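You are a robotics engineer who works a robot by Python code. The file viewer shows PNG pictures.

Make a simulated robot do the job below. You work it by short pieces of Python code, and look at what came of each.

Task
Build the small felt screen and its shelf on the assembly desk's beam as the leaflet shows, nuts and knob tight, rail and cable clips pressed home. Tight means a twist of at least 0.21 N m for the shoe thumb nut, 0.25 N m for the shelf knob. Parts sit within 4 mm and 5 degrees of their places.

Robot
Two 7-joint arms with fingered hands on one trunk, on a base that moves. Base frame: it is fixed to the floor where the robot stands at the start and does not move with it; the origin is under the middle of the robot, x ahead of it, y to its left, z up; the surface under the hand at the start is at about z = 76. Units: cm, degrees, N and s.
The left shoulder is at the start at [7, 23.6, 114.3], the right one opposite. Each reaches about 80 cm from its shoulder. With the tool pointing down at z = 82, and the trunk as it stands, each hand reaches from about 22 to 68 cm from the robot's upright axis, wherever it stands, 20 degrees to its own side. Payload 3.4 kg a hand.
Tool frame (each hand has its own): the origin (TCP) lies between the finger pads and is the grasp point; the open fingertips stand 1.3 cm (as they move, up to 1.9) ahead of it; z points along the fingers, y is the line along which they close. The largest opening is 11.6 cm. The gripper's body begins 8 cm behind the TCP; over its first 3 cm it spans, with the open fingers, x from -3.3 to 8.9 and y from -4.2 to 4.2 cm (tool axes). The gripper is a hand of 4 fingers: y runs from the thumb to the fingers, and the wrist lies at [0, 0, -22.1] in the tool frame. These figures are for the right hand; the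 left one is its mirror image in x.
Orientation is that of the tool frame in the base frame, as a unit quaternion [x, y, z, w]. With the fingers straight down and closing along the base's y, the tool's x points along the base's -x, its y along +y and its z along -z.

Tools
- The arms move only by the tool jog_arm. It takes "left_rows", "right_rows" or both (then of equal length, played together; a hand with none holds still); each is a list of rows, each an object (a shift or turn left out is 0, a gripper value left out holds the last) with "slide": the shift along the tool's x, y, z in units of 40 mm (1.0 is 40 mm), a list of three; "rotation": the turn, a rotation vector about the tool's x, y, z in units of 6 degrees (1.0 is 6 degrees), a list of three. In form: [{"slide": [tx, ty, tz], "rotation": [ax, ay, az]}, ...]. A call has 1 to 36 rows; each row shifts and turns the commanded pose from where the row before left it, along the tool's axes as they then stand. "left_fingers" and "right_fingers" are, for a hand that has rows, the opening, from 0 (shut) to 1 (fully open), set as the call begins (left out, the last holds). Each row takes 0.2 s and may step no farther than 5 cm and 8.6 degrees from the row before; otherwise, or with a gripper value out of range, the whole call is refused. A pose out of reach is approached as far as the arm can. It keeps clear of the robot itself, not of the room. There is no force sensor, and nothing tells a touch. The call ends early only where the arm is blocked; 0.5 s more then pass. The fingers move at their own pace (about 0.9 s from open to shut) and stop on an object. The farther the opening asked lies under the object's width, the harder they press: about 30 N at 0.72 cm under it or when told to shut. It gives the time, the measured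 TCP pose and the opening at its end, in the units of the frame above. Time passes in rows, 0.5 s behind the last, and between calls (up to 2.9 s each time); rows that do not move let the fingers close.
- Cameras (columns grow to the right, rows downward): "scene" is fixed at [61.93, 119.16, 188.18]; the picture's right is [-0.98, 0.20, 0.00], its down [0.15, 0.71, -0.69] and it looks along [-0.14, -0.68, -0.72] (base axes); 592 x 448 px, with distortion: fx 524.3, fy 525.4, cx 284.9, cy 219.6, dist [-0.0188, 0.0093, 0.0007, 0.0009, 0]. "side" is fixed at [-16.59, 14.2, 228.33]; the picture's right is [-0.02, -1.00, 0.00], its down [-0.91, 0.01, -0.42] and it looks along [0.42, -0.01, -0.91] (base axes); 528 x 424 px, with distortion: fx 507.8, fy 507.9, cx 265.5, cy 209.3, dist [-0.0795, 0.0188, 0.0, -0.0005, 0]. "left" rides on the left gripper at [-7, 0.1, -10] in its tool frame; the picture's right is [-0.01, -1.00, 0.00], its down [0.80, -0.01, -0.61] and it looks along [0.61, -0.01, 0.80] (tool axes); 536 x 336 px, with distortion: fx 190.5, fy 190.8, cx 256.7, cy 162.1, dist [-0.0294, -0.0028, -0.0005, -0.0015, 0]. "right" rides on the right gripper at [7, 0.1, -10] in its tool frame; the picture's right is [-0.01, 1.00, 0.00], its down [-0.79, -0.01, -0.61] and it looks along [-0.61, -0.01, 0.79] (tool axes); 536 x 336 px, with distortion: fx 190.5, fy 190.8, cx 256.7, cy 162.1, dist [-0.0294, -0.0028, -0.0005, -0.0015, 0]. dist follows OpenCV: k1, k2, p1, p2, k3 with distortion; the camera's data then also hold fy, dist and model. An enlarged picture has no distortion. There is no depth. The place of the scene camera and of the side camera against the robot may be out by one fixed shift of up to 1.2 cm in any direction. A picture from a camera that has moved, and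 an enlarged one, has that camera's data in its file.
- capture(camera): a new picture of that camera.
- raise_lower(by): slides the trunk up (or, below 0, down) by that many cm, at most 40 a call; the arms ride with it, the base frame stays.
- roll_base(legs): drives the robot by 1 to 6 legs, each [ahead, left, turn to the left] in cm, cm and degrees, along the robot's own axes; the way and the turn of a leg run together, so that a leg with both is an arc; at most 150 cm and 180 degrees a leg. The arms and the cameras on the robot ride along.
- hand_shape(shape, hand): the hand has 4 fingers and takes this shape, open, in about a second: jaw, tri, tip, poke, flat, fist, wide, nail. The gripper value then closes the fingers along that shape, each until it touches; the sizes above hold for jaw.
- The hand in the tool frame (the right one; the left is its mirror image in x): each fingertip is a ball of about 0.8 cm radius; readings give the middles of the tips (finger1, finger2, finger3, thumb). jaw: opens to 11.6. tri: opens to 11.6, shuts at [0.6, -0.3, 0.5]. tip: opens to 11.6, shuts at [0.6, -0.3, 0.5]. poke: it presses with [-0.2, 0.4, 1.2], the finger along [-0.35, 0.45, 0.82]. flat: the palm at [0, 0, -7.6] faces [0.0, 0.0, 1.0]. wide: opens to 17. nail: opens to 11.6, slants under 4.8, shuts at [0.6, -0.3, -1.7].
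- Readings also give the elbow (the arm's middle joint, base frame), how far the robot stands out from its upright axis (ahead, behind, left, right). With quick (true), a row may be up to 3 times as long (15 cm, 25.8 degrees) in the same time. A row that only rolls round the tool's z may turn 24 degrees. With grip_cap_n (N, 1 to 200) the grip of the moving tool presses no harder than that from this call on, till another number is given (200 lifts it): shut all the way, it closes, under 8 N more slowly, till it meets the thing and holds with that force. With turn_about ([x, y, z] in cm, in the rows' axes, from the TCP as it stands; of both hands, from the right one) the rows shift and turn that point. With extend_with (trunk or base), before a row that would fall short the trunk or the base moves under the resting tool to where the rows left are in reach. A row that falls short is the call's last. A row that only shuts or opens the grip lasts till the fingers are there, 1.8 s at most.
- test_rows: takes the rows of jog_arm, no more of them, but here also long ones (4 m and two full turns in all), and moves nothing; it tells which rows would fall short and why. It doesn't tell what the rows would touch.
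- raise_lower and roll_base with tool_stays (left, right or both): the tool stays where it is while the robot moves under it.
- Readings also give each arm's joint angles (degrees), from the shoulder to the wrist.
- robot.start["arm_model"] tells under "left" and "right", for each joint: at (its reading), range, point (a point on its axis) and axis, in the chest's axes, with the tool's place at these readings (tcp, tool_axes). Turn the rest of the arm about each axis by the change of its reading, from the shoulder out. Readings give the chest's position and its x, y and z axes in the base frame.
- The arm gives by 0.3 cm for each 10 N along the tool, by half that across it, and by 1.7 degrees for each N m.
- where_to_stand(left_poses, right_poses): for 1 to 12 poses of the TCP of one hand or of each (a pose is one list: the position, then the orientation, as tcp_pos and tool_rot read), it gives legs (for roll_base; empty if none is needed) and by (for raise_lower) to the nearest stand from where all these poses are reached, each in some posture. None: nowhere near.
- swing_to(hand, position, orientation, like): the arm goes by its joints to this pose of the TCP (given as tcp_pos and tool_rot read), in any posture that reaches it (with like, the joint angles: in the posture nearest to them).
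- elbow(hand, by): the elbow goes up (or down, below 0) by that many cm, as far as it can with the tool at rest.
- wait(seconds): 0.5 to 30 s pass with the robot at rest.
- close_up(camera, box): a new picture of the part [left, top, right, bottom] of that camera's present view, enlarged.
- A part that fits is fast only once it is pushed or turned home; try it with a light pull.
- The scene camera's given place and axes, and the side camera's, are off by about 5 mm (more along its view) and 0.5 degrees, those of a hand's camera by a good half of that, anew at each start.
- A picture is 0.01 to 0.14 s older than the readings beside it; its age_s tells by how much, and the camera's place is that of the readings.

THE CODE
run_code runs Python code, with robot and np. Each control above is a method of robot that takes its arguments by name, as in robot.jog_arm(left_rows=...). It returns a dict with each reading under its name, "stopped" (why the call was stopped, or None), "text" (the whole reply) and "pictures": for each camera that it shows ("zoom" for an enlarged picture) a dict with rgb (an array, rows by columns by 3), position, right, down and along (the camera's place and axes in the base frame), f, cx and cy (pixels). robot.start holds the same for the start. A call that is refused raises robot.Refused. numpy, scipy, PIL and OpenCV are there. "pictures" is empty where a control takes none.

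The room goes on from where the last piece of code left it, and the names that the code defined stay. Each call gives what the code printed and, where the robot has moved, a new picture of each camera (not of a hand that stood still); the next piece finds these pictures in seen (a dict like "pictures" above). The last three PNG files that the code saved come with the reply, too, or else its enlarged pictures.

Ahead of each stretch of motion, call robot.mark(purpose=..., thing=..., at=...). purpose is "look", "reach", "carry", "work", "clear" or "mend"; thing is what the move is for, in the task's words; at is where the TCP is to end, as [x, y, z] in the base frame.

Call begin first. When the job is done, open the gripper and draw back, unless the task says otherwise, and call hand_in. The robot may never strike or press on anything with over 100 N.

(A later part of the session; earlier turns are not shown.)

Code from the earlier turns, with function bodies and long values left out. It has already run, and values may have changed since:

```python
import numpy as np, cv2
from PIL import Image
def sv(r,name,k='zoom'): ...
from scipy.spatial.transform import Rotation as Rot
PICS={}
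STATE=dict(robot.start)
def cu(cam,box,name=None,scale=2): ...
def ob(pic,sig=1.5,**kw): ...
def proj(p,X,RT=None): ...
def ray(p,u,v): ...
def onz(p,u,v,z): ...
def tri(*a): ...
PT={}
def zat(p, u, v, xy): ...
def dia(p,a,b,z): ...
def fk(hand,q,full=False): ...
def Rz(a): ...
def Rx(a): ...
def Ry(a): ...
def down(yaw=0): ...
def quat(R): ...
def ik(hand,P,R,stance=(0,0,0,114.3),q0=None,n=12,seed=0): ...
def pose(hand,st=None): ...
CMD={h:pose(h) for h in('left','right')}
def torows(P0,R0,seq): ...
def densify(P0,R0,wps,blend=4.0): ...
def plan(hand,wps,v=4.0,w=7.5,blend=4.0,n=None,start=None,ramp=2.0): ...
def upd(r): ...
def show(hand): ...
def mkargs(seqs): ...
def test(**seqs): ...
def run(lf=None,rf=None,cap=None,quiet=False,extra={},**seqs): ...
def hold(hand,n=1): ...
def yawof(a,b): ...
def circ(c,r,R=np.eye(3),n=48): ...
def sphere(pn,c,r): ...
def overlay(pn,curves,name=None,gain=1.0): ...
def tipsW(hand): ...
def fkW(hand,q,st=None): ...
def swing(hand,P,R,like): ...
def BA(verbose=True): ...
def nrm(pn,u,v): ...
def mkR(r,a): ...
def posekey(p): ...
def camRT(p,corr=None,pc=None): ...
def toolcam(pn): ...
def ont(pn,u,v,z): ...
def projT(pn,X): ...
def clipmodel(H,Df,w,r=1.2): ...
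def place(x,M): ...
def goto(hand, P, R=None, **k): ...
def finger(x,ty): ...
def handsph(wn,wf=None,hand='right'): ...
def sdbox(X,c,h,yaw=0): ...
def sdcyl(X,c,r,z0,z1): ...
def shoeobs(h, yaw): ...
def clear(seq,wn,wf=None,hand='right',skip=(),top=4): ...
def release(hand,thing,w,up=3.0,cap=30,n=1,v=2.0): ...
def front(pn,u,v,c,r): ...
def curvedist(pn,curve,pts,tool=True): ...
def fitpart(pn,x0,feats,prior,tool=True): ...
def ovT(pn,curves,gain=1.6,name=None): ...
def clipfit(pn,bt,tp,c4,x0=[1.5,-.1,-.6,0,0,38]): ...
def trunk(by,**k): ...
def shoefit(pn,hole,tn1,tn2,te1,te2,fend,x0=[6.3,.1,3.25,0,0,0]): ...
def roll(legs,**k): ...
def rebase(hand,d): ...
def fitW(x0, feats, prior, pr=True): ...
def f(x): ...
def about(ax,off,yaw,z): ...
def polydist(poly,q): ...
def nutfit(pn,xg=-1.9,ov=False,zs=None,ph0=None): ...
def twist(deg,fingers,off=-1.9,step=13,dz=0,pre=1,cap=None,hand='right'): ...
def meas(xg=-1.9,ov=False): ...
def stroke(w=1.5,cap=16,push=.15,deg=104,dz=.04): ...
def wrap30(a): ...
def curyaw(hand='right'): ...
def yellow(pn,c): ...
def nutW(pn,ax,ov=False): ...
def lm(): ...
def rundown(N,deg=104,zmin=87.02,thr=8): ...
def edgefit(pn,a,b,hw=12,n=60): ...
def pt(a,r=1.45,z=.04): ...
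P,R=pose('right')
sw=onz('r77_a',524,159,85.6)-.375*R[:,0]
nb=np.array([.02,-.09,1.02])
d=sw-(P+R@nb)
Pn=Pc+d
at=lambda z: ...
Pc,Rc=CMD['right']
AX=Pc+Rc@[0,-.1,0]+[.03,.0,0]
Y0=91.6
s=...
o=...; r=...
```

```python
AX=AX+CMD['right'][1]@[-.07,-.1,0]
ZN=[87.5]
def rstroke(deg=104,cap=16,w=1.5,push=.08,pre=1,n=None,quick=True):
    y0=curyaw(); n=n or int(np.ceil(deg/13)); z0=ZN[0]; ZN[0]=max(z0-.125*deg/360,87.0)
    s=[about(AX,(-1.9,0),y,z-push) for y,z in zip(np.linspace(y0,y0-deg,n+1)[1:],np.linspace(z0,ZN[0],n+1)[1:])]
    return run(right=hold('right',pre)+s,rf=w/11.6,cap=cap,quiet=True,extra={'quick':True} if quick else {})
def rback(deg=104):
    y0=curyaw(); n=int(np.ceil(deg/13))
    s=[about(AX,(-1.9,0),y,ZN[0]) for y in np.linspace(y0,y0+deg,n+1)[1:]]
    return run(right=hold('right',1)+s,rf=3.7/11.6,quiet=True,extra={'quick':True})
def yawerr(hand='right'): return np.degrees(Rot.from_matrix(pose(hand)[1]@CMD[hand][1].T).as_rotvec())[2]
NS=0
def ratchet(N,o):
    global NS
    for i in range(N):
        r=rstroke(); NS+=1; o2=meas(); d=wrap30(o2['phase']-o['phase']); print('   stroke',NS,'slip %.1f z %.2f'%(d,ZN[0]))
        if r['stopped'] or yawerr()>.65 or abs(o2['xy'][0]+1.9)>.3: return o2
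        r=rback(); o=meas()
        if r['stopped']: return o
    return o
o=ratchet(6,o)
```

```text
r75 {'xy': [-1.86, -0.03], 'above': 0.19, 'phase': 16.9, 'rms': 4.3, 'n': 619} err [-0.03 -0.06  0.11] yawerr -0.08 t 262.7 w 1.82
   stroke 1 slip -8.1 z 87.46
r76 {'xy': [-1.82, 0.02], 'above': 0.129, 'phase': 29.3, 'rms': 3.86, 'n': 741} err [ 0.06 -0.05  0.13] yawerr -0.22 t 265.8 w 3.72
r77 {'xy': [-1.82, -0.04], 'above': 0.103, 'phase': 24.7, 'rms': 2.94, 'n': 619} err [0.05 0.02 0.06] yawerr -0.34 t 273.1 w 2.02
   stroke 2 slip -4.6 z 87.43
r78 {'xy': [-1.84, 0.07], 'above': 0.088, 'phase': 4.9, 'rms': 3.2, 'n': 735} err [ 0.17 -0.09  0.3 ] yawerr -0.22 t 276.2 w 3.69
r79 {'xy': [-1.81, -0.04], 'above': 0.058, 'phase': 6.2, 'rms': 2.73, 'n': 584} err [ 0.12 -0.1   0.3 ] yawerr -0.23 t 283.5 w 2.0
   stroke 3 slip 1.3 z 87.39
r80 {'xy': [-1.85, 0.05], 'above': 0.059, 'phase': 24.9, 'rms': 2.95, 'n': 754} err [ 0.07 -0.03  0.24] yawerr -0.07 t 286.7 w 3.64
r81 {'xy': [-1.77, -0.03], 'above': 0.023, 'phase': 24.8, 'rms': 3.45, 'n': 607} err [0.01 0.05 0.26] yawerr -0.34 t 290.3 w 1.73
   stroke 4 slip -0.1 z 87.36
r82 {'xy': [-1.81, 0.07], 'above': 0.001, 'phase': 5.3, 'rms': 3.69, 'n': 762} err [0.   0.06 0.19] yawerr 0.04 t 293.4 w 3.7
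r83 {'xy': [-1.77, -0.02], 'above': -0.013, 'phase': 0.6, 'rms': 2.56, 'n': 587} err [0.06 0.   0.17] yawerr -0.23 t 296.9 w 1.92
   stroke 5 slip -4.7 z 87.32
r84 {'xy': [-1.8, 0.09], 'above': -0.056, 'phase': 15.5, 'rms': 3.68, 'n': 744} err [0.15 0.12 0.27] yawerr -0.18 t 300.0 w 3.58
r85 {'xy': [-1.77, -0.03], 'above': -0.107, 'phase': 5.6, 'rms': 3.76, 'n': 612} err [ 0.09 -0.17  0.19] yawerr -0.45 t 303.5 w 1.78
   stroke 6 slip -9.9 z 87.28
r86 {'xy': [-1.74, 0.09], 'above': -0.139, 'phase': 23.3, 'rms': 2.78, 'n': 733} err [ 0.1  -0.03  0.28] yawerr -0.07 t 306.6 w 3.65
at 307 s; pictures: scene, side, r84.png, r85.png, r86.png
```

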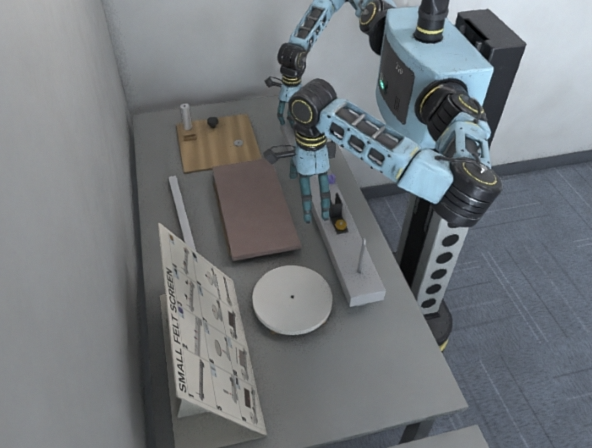

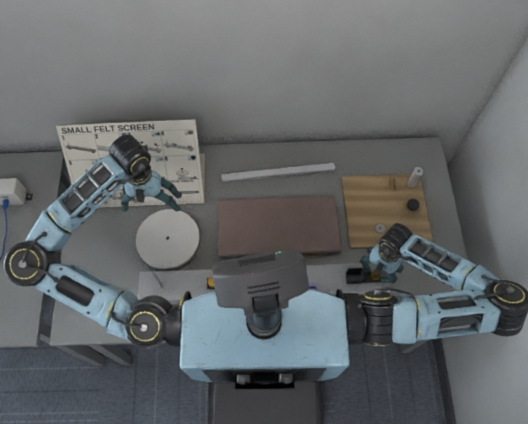

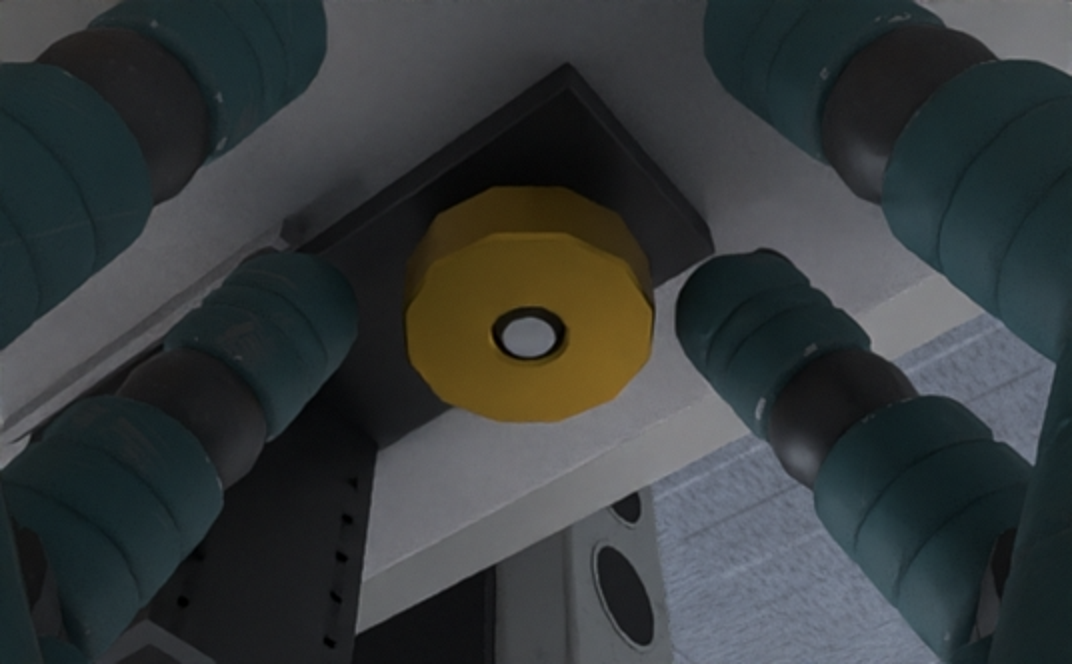

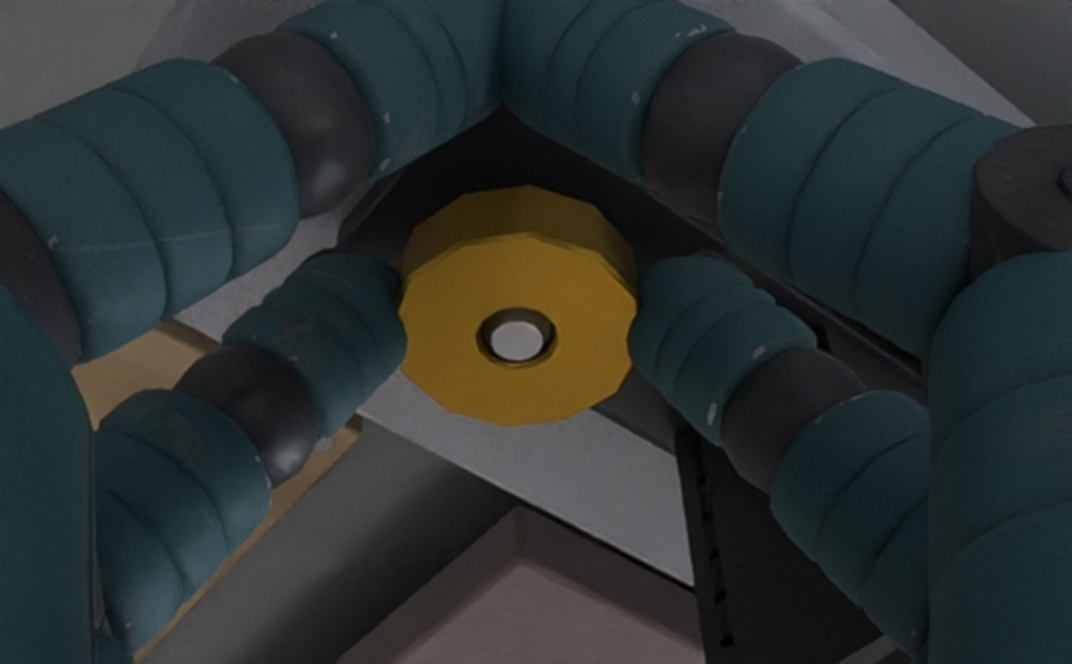

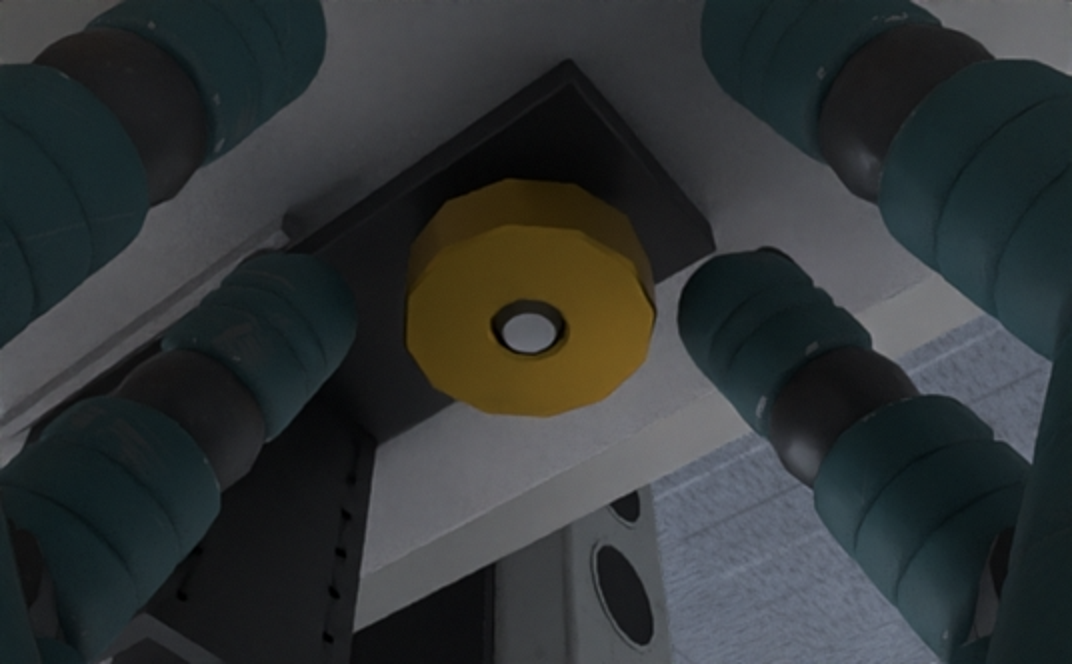

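```python
def track(gain=.6):
    e=pose('right')[0][2]-CMD['right'][0][2]; rebase('right',[0,0,gain*e])
def ratchet(N,o,first=False):
    global NS
    for i in range(N):
        r=rstroke(push=0); NS+=1; o2=meas(); d=wrap30(o2['phase']-o['phase']); print('   stroke',NS,'slip %.1f z %.2f'%(d,ZN[0]))
        if r['stopped'] or yawerr()>.6 or abs(o2['xy'][0]+1.9)>.3: return o2
        track(); r=rback(); o=meas()
        if r['stopped']: return o
    return o
rebase('right',[0,0,.25]); AX=AX+CMD['right'][1]@[0,.05,0]
r=run(right=[about(AX,(-1.9,0),curyaw(),ZN[0])],quiet=True)
o=ratchet(7,o)
```

```text
r87 {'xy': [-1.74, -0.04], 'above': 0.074, 'phase': 26.3, 'rms': 2.64, 'n': 596} err [ 0.15 -0.12  0.  ] yawerr -0.34 t 314.4 w 1.95
   stroke 7 slip 3.0 z 87.25
r88 {'xy': [-1.75, 0.05], 'above': -0.036, 'phase': 8.4, 'rms': 3.19, 'n': 740} err [-0.04  0.05 -0.01] yawerr 0.15 t 317.5 w 3.84
r89 {'xy': [-1.74, -0.05], 'above': 0.023, 'phase': 6.2, 'rms': 2.45, 'n': 599} err [0.07 0.01 0.21] yawerr -0.23 t 324.8 w 2.16
   stroke 8 slip -2.2 z 87.21
r90 {'xy': [-1.73, 0.03], 'above': 0.118, 'phase': 24.4, 'rms': 3.12, 'n': 765} err [ 0.04  0.09 -0.17] yawerr -0.07 t 328.5 w 3.67
r91 {'xy': [-1.74, -0.04], 'above': 0.069, 'phase': 17.6, 'rms': 3.51, 'n': 621} err [ 0.14  0.12 -0.09] yawerr -0.45 t 331.8 w 1.84
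   stroke 9 slip -6.8 z 87.17
r92 {'xy': [-1.7, 0.11], 'above': -0.044, 'phase': 0.3, 'rms': 1.9, 'n': 761} err [-0.03  0.21 -0.05] yawerr -0.07 t 334.9 w 3.63
r93 {'xy': [-1.53, 0.0], 'above': -0.023, 'phase': 0.3, 'rms': 2.21, 'n': 614} err [0.34 0.15 0.04] yawerr -0.19 t 342.2 w 1.89
   stroke 10 slip 0.0 z 87.14
at 342 s; pictures: scene, right, side, r91.png, r92.png, r93.png
```

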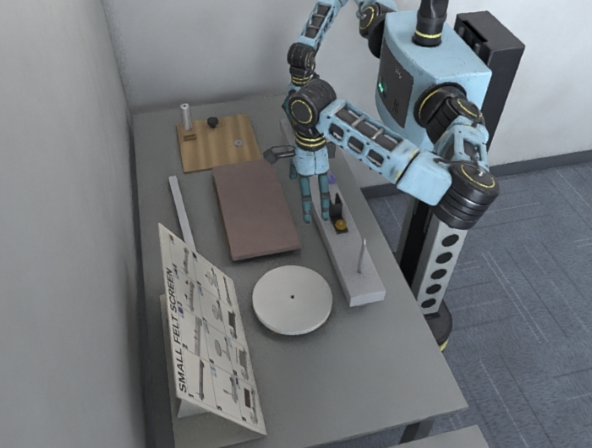

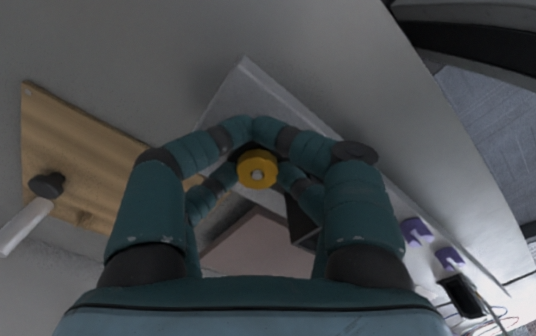

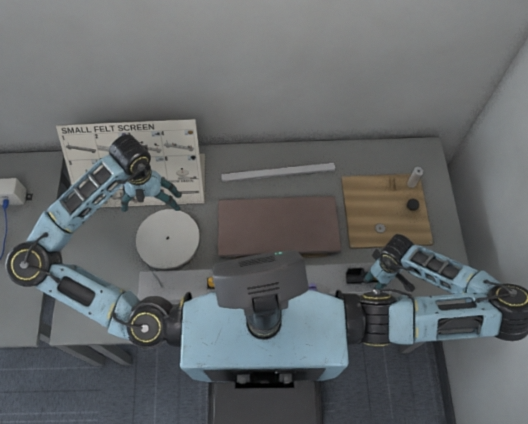

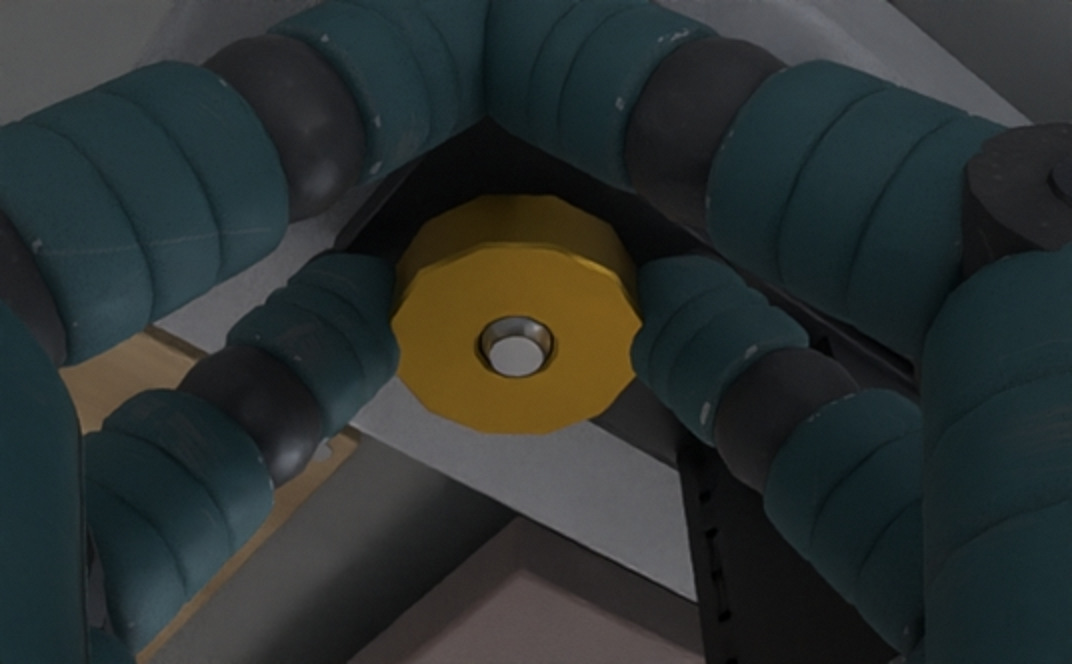

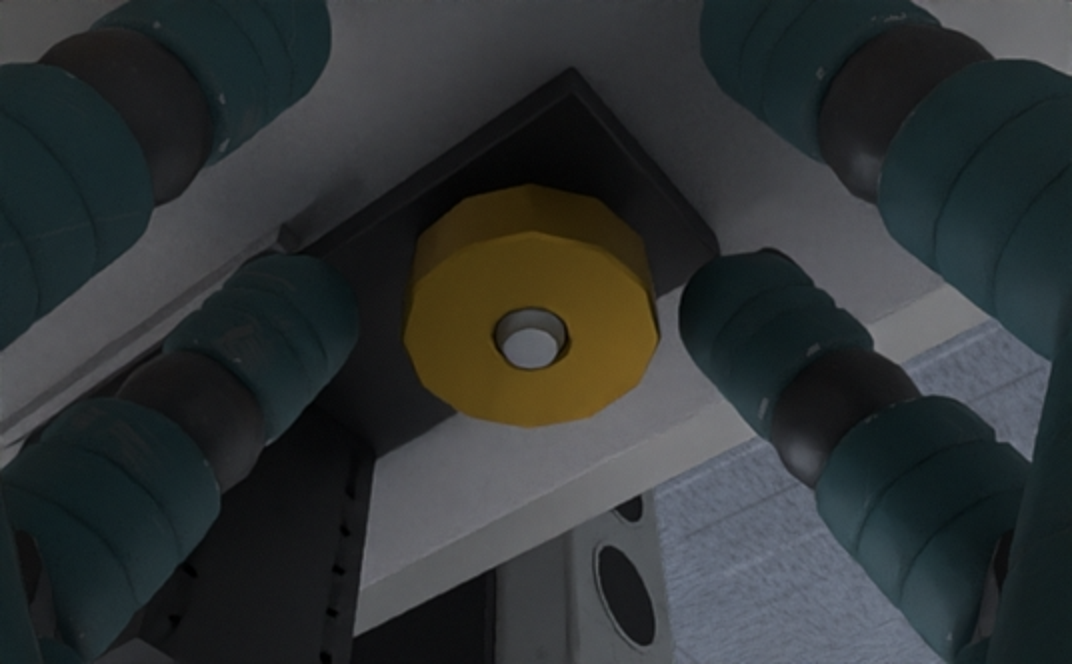

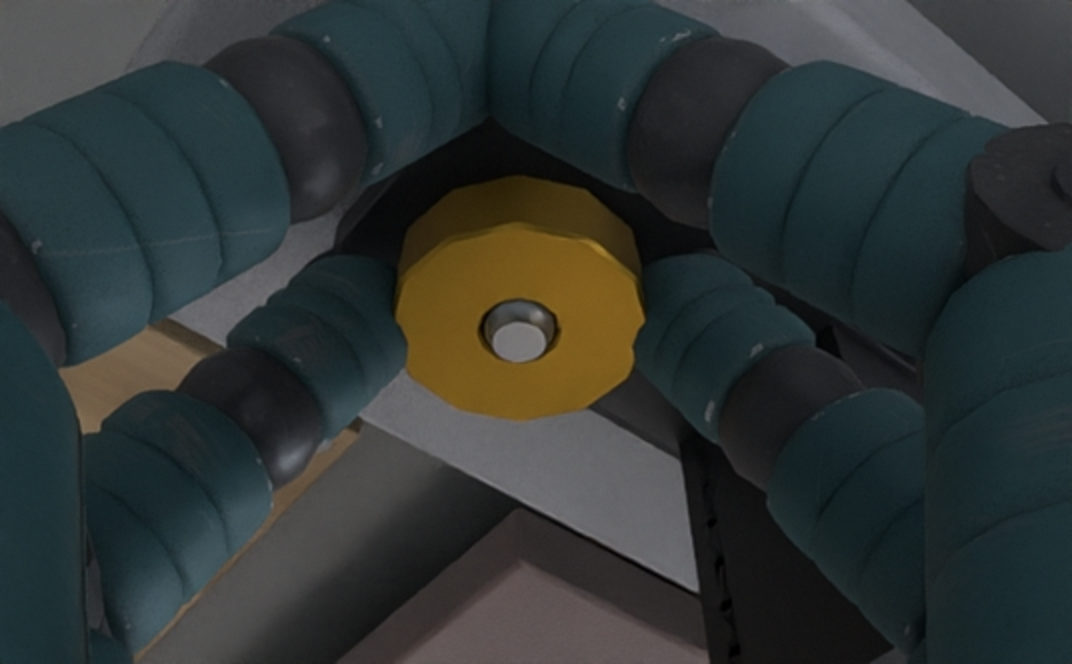

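```python
import inspect
print(AX, ZN, NS, curyaw('right') if curyaw.__code__.co_argcount else curyaw())
print(CMD['right'])
print(pose('right'))
```

```text
[ 28.03 -18.46  87.  ] [87.13888888888889] 10 39.599999999999994
(array([ 26.56, -19.67,  87.14]), array([[-0.77, -0.64,  0.  ],
       [-0.64,  0.77,  0.  ],
       [ 0.  ,  0.  , -1.  ]]))
(array([ 26.9 , -19.52,  87.18]), array([[-0.77, -0.63,  0.  ],
       [-0.63,  0.77, -0.01],
       [ 0.  , -0.01, -1.  ]]))
at 342 s; pictures: none, as the robot has not moved
```

```python
robot.mark(purpose='work',thing='shoe thumb nut',at=[29.5,-19.6,87.1])
rebase('right',[0.12,0.18,0.0])
r=rback(); o=meas()
r=rstroke(push=0); NS+=1; o2=meas(); print('slip',wrap30(o2['phase']-o['phase']),ZN, STATE['right_joint_angles'] if 'right_joint_angles' in STATE else [k for k in STATE])
```

```text
r94 {'xy': [-1.73, -0.1], 'above': -0.115, 'phase': 12.9, 'rms': 2.58, 'n': 747} err [-0.07 -0.03  0.03] yawerr -0.07 t 345.3 w 3.71
r95 {'xy': [-1.73, -0.06], 'above': -0.151, 'phase': 16.0, 'rms': 3.46, 'n': 607} err [0.14 0.01 0.19] yawerr -0.34 t 348.8 w 1.57
slip 3.1000000000000014 [87.10277777777777] ['stopped', 'text', 'time_s', 'left_tcp_pos', 'left_tool_rot', 'left_width', 'left_shape', 'left_fingertips', 'left_joint angles', 'left_elbow', 'right_tcp_pos', 'right_tool_rot', 'right_width', 'right_shape', 'right_fingertips', 'right_joint angles', 'right_elbow', 'trunk travel left (down, up)', 'robot x, y, heading', 'stands out', 'chest position', 'chest axes', 'pictures', 'arm_model', "left joints allow a turn about the tool's z of", "right joints allow a turn about the tool's z of"]
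at 349 s; pictures: scene, right, side, r94.png, r95.png
```

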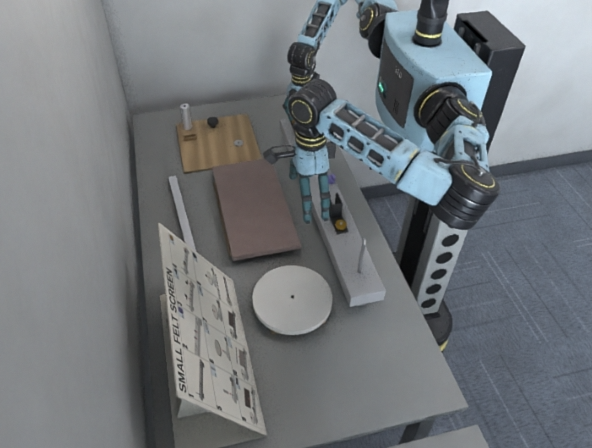

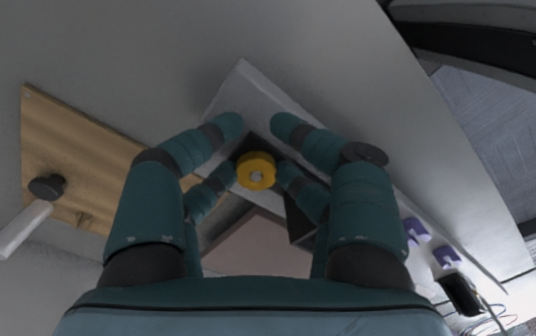

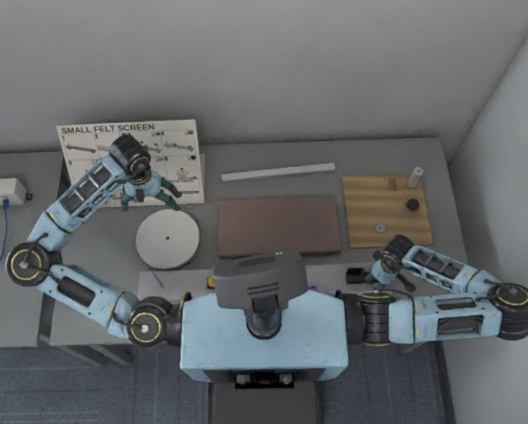

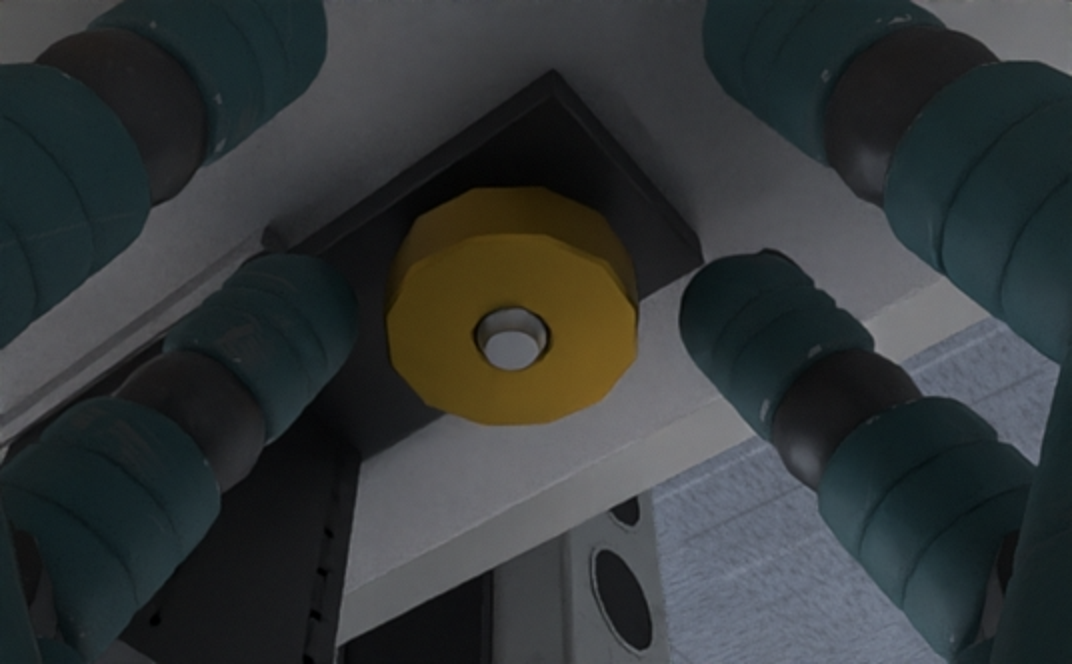

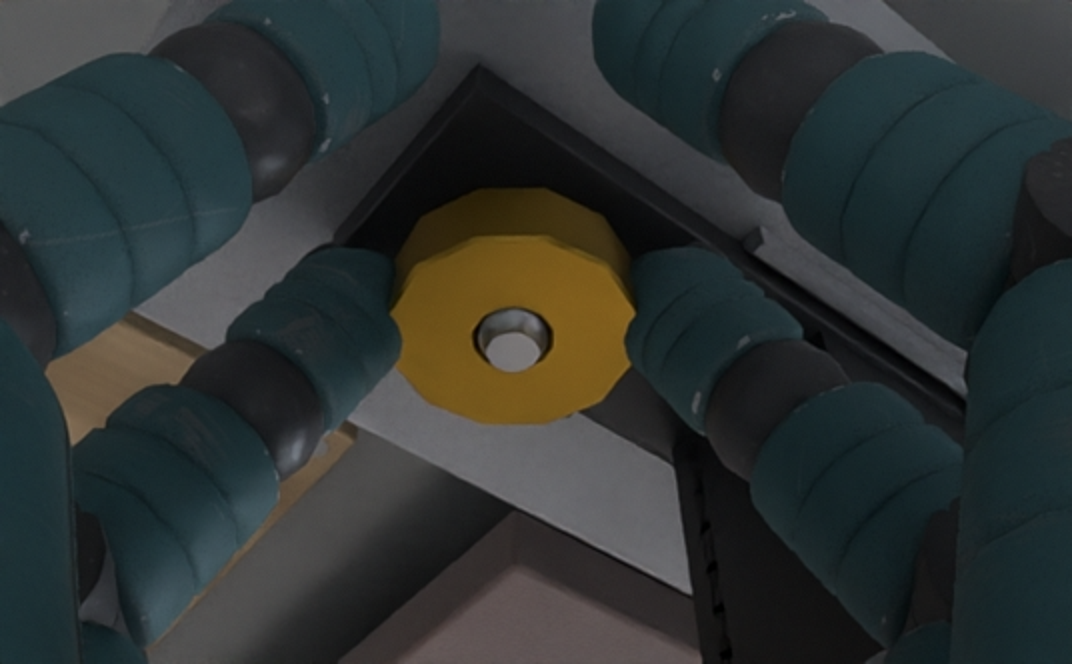

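```python
def ratchet(N):
    global NS
    for i in range(N):
        track(); r=rback(); o=meas()
        if r['stopped']: return o
        r=rstroke(push=0); NS+=1; o2=meas(); d=wrap30(o2['phase']-o['phase']); print('   stroke',NS,'slip %.1f z %.2f'%(d,ZN[0]))
        if r['stopped'] or yawerr()>.5 or abs(o2['xy'][0]+1.8)>.3: return o2
    return o2
o=ratchet(3)
```

```text
r96 {'xy': [-1.71, -0.14], 'above': -0.079, 'phase': 28.7, 'rms': 1.96, 'n': 747} err [-0.2  -0.07  0.11] yawerr 0.04 t 351.7 w 3.66
r97 {'xy': [-1.74, -0.13], 'above': -0.073, 'phase': 25.8, 'rms': 2.41, 'n': 586} err [-0.06  0.    0.05] yawerr -0.34 t 355.2 w 1.82
   stroke 12 slip -2.9 z 87.07
r98 {'xy': [-1.69, -0.11], 'above': -0.09, 'phase': 8.3, 'rms': 2.45, 'n': 749} err [-0.12 -0.07  0.  ] yawerr -0.22 t 358.3 w 3.75
r99 {'xy': [-1.77, -0.13], 'above': -0.139, 'phase': 1.5, 'rms': 3.19, 'n': 614} err [ 0.09 -0.03  0.02] yawerr -0.34 t 362.0 w 1.86
   stroke 13 slip -6.8 z 87.03
r100 {'xy': [-1.69, -0.1], 'above': -0.129, 'phase': 17.0, 'rms': 2.12, 'n': 751} err [ 0.03 -0.06 -0.09] yawerr -0.07 t 365.1 w 3.88
r101 {'xy': [-1.88, -0.1], 'above': -0.097, 'phase': 28.0, 'rms': 3.54, 'n': 610} err [-0.09 -0.06  0.05] yawerr 0.02 t 372.4 w 2.16
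   stroke 14 slip 11.0 z 87.00
at 372 s; pictures: scene, right, side, r99.png, r100.png, r101.png
```

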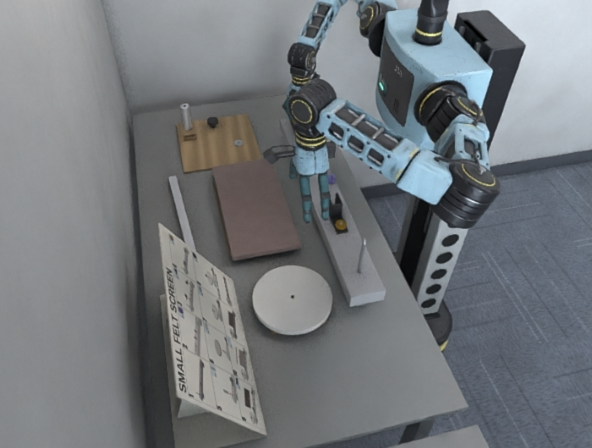

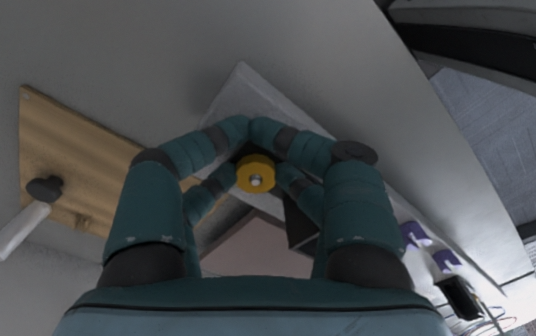

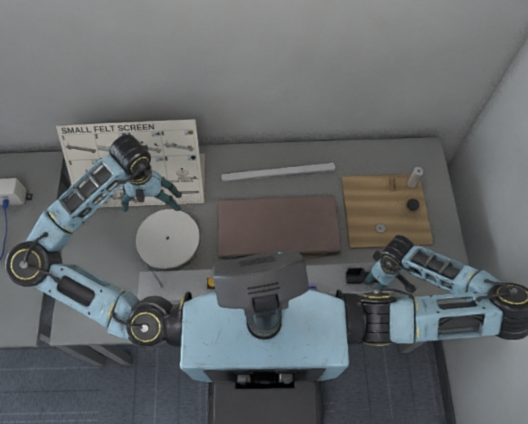

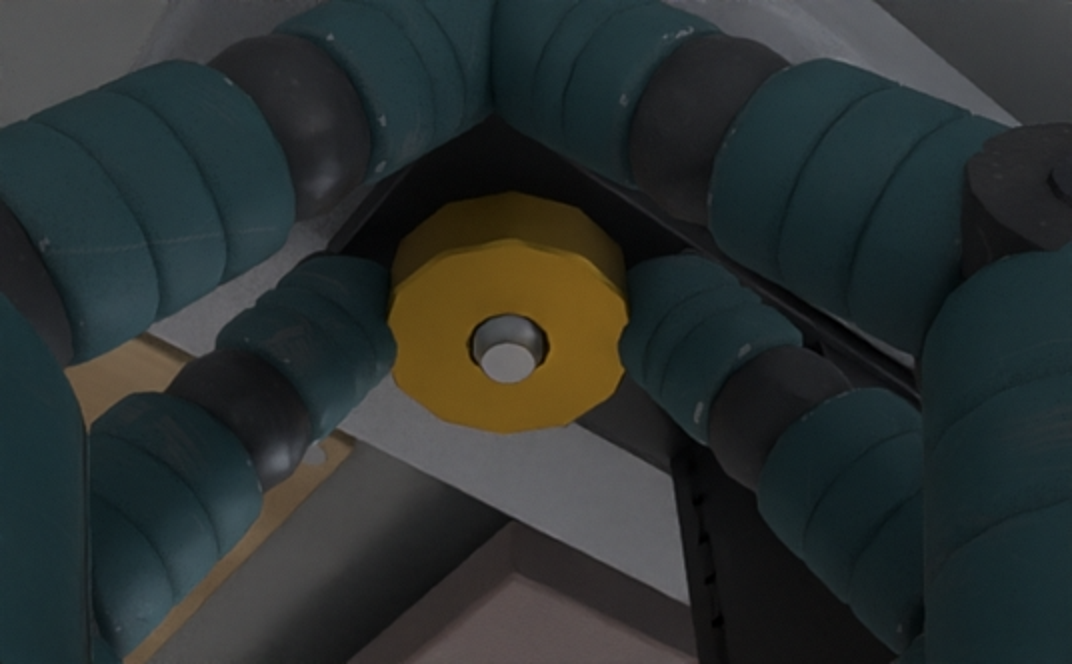

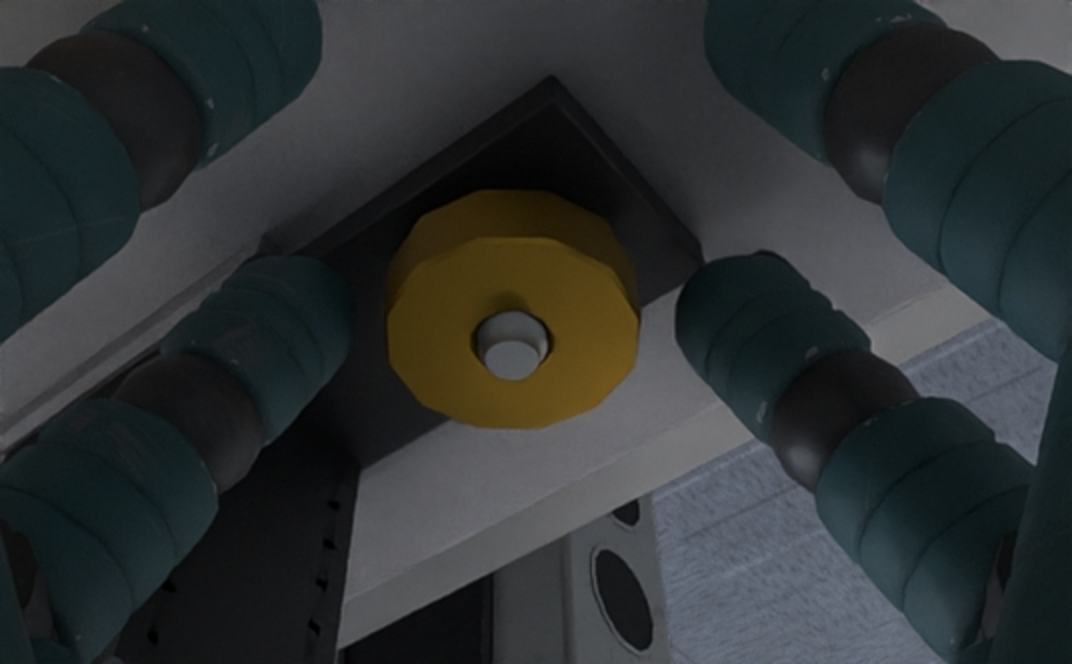

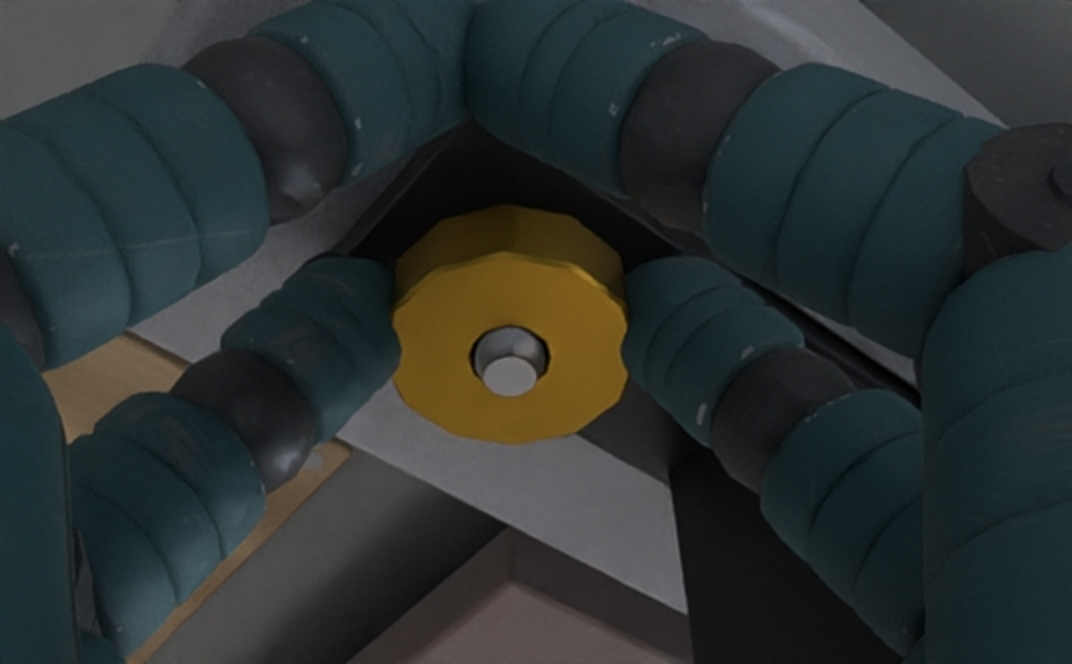

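```python
print(STATE['text']); 
for n in ['r94','r96','r98','r100']: print(n, nutfit(n))
```

```text
time_s: 372.4
left_tcp_pos: [39.88, 42.07, 113.02]
left_tool_rot: [0.001, 1.0, 0.001, -0.001]
left_width: 11.61
left_shape: jaw
left_fingertips: [[-1.88, 6.59, 0.55], [1.87, 6.6, 0.47], [1.92, -6.6, 0.44], [-1.81, -6.57, 0.54]]
left_joint angles: [116.0, 69.5, -95.0, 116.3, -73.1, 103.2, -41.6]
left_elbow: [18.2, 62.41, 127.32]
right_tcp_pos: [26.47, -19.73, 87.05]
right_tool_rot: [-0.339, 0.941, -0.001, -0.003]
right_width: 2.16
right_shape: tri
right_fingertips: [[1.93, 0.31, -0.21], [-1.89, 1.79, 0.37], [-1.88, -2.03, 0.39], [1.92, -1.04, 0.05]]
right_joint angles: [24.7, 100.8, -60.3, 139.5, -111.7, 60.4, 98.0]
right_elbow: [6.83, -36.97, 125.4]
right joints allow a turn about the tool's z of: [70.0, -270.0]
trunk travel left (down, up): [-72.6, 21.4]
robot x, y, heading: [0.37, 14.3, -0.0]
stands out: [49.5, 26.3, 54.8, 57.8]
chest position: [0.36, 13.97, 122.25]
chest axes: [[1.0, -0.0016, -0.0023], [0.0016, 1.0, 0.0003], [0.0023, -0.0003, 1.0]]
r94 {'xy': array([-1.71, -0.1 ]), 'above': np.float64(-0.237), 'phase': np.float64(12.9), 'rms': np.float64(2.63), 'n': 747}
r96 {'xy': array([-1.71, -0.14]), 'above': np.float64(-0.182), 'phase': np.float64(28.7), 'rms': np.float64(1.96), 'n': 747}
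r98 {'xy': array([-1.69, -0.11]), 'above': np.float64(-0.157), 'phase': np.float64(8.3), 'rms': np.float64(2.45), 'n': 749}
r100 {'xy': array([-1.69, -0.1 ]), 'above': np.float64(-0.159), 'phase': np.float64(17.0), 'rms': np.float64(2.12), 'n': 751}
at 372 s; pictures: none, as the robot has not moved
```

```python
ZN[0]=87.05
track(); r=rback(70); o=meas()
y0=curyaw()
s=[about(AX,(-1.9,0),y,ZN[0]) for y in np.linspace(y0,y0-40,6)[1:]]
r=run(right=hold('right',2)+s,rf=0,cap=200)
o2=meas(); print('slip',wrap30(o2['phase']-o['phase']),curyaw())
```

```text
r102 {'xy': [-1.74, -0.27], 'above': -0.216, 'phase': 6.5, 'rms': 3.93, 'n': 754} err [-0.17  0.04  0.16] yawerr -0.06 t 377.1 w 3.73
right t 384.0 P [ 27.26 -20.19  87.2 ] err [-0.11  0.05  0.15] rot err(base) [-0.04  0.25  0.61] w 1.0 stopped None
   q [23.1, 101.8, -56.3, 138.7, -108.4, 60.6, 65.5] elbow [7.14, -36.9, 124.92] chest [0.24, 14.02, 121.43]
   tips [[1.91, 0.52, 0.31], [-1.93, 1.74, 0.35], [-1.91, -2.06, 0.42], [1.92, -0.39, 0.16]]
r103 {'xy': [-1.69, -0.21], 'above': -0.074, 'phase': 6.5, 'rms': 4.21, 'n': 620} err [-0.11  0.05  0.15] yawerr 0.61 t 384.0 w 1.0
slip 0.0 69.60000000000001
at 384 s; pictures: scene, right, side, r102.png, r103.png
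```

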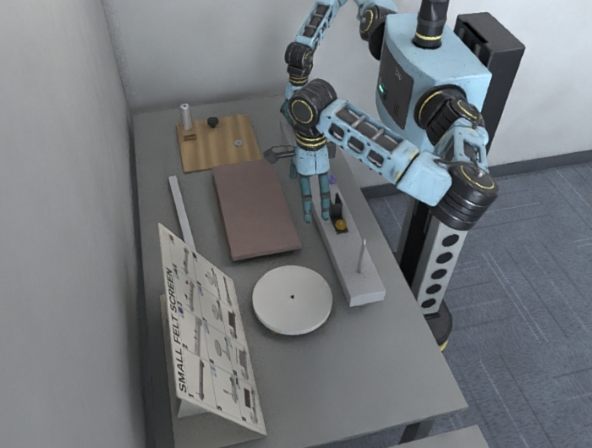

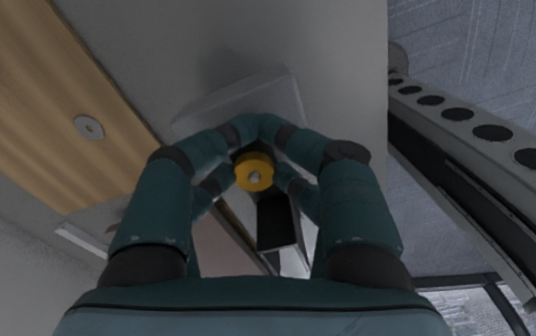

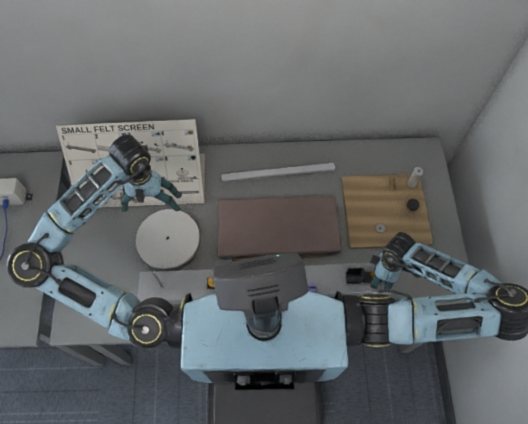

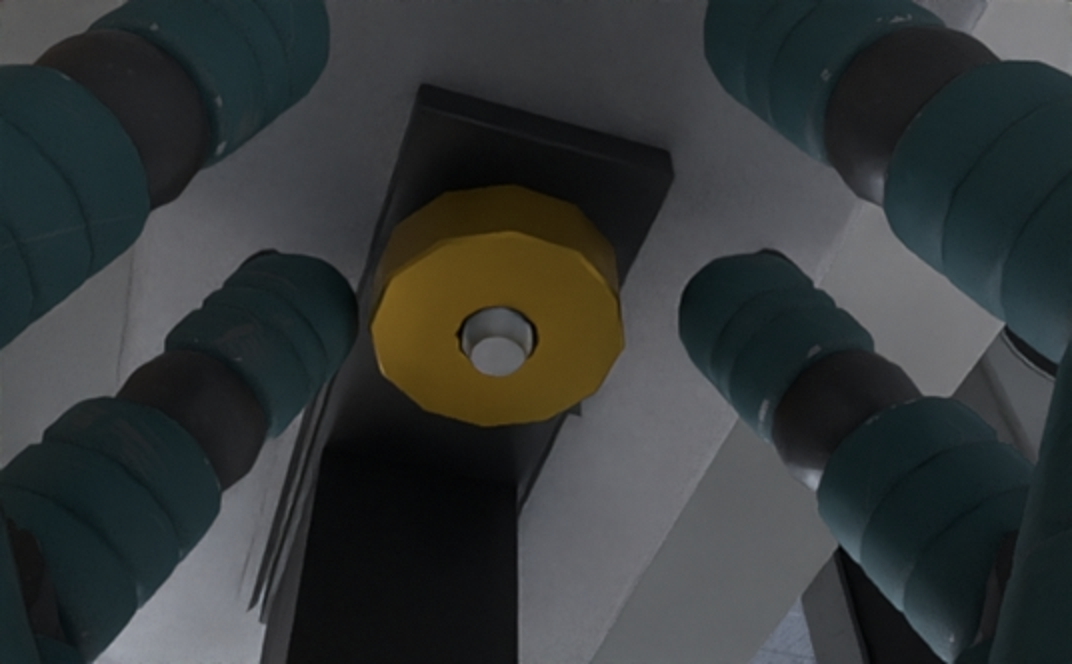

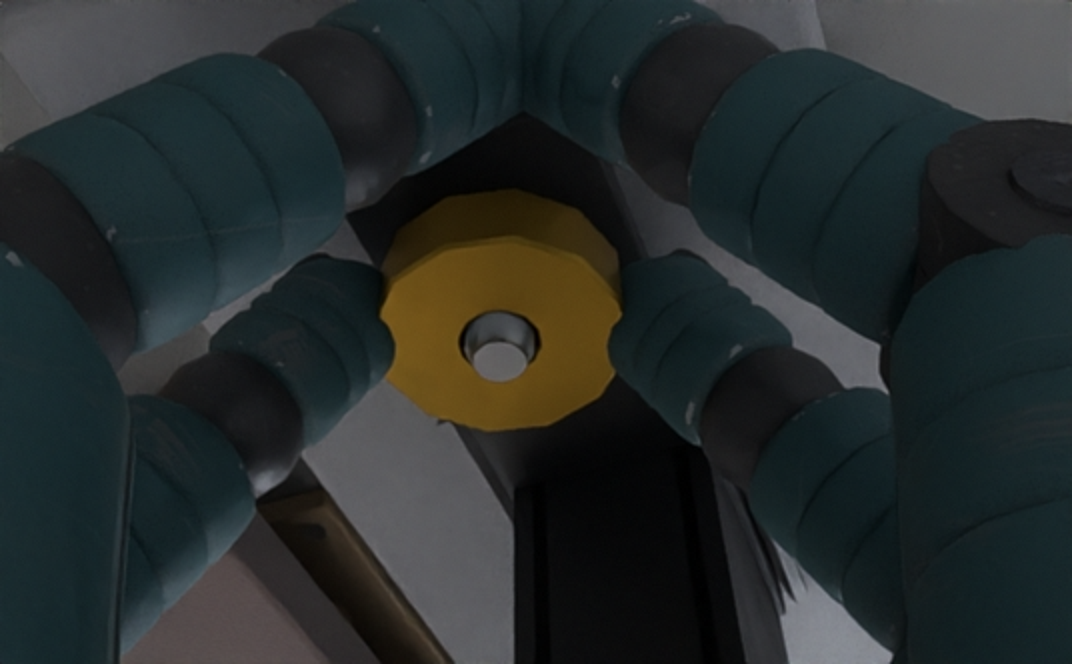

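```python
y0=curyaw()
s=[about(AX,(-1.9,0),y,ZN[0]) for y in np.linspace(y0,y0-22,4)[1:]]
r=run(right=s)
o3=meas(); print('slip',wrap30(o3['phase']-o2['phase']),curyaw())
```

```text
right t 387.3 P [ 26.89 -19.61  87.17] err [0.14 0.25 0.12] rot err(base) [0.12 0.3  0.56] w 1.0 stopped None
   q [23.5, 102.2, -57.3, 140.1, -109.3, 60.5, 88.7] elbow [7.16, -36.09, 125.19] chest [0.39, 14.16, 121.35]
   tips [[1.91, 0.52, 0.31], [-1.93, 1.74, 0.35], [-1.91, -2.06, 0.42], [1.92, -0.39, 0.16]]
r104 {'xy': [-1.55, -0.23], 'above': -0.107, 'phase': 1.5, 'rms': 2.5, 'n': 591} err [0.14 0.25 0.12] yawerr 0.56 t 387.3 w 1.0
slip -5.0 47.60000000000001
at 387 s; pictures: scene, right, side, r104.png
```

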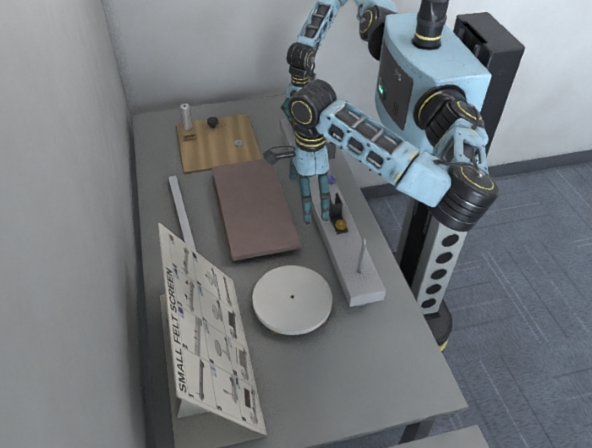

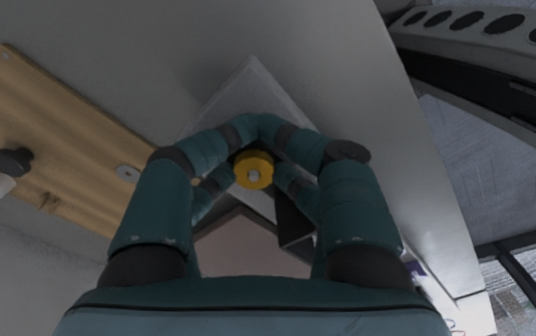

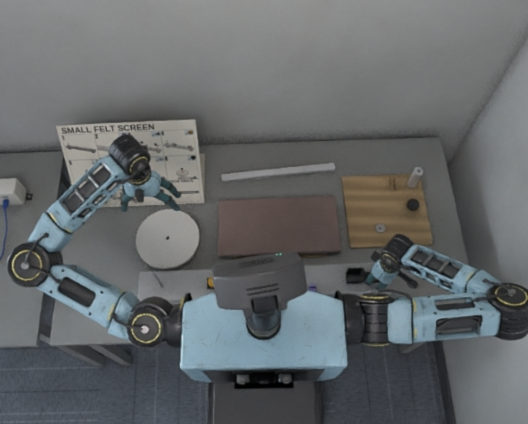

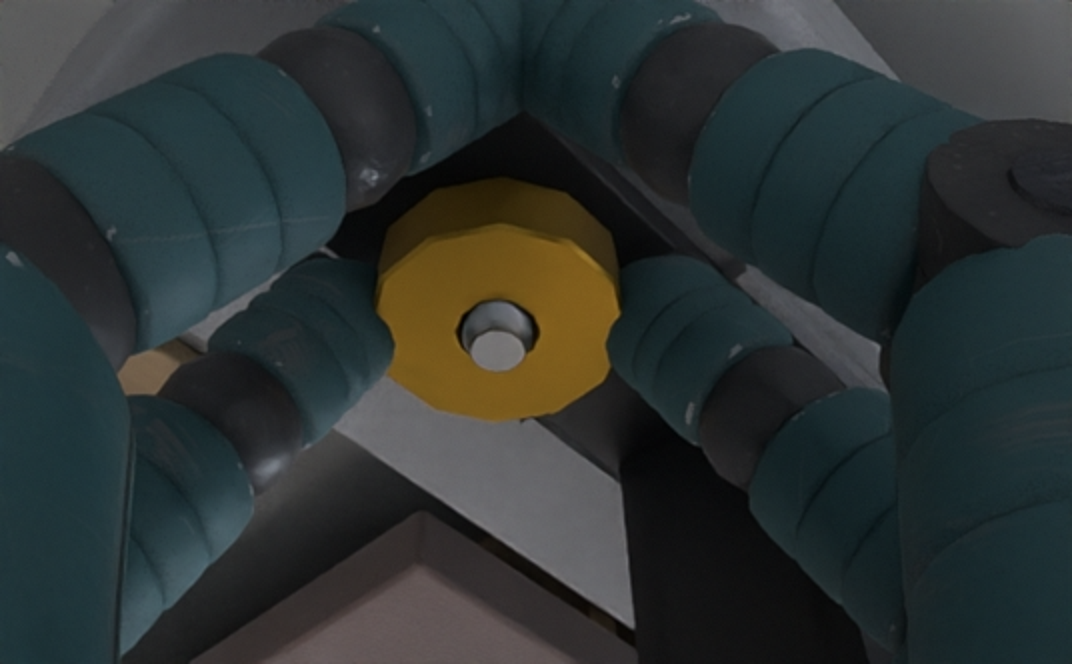

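```python
ims=[]
for n in ['r101','r102','r103','r104']:
    a=PICS[n]['rgb']; im=cv2.resize(a,None,fx=2,fy=2,interpolation=cv2.INTER_CUBIC)[160:460,350:650].astype(float)
    im=(255*(im/160).clip(0,1)**.8).astype(np.uint8); im=cv2.resize(im,None,fx=2,fy=2,interpolation=cv2.INTER_CUBIC); ims.append(im)
    print(n,[ (lambda o:(o['phase'],o['rms']))(nutfit(n,ph0=p)) for p in (0,5,10,15,20,25)])
Image.fromarray(np.vstack([np.hstack(ims[:2]),np.hstack(ims[2:])])).save('cmp.png')
```

```text
r101 [(np.float64(28.0), np.float64(3.5)), (np.float64(28.0), np.float64(3.5)), (np.float64(28.0), np.float64(3.5)), (np.float64(28.0), np.float64(3.5)), (np.float64(28.0), np.float64(3.5)), (np.float64(28.0), np.float64(3.5))]
r102 [(np.float64(6.5), np.float64(3.93)), (np.float64(6.5), np.float64(3.93)), (np.float64(6.9), np.float64(3.95)), (np.float64(6.5), np.float64(3.93)), (np.float64(6.5), np.float64(3.93)), (np.float64(6.5), np.float64(3.93))]
r103 [(np.float64(6.5), np.float64(4.21)), (np.float64(6.5), np.float64(4.21)), (np.float64(6.5), np.float64(4.21)), (np.float64(6.5), np.float64(4.21)), (np.float64(6.5), np.float64(4.21)), (np.float64(6.5), np.float64(4.21))]
r104 [(np.float64(1.5), np.float64(2.5)), (np.float64(1.5), np.float64(2.5)), (np.float64(1.5), np.float64(2.5)), (np.float64(1.5), np.float64(2.5)), (np.float64(1.5), np.float64(2.5)), (np.float64(1.5), np.float64(2.5))]
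at 387 s; pictures: cmp.png
```

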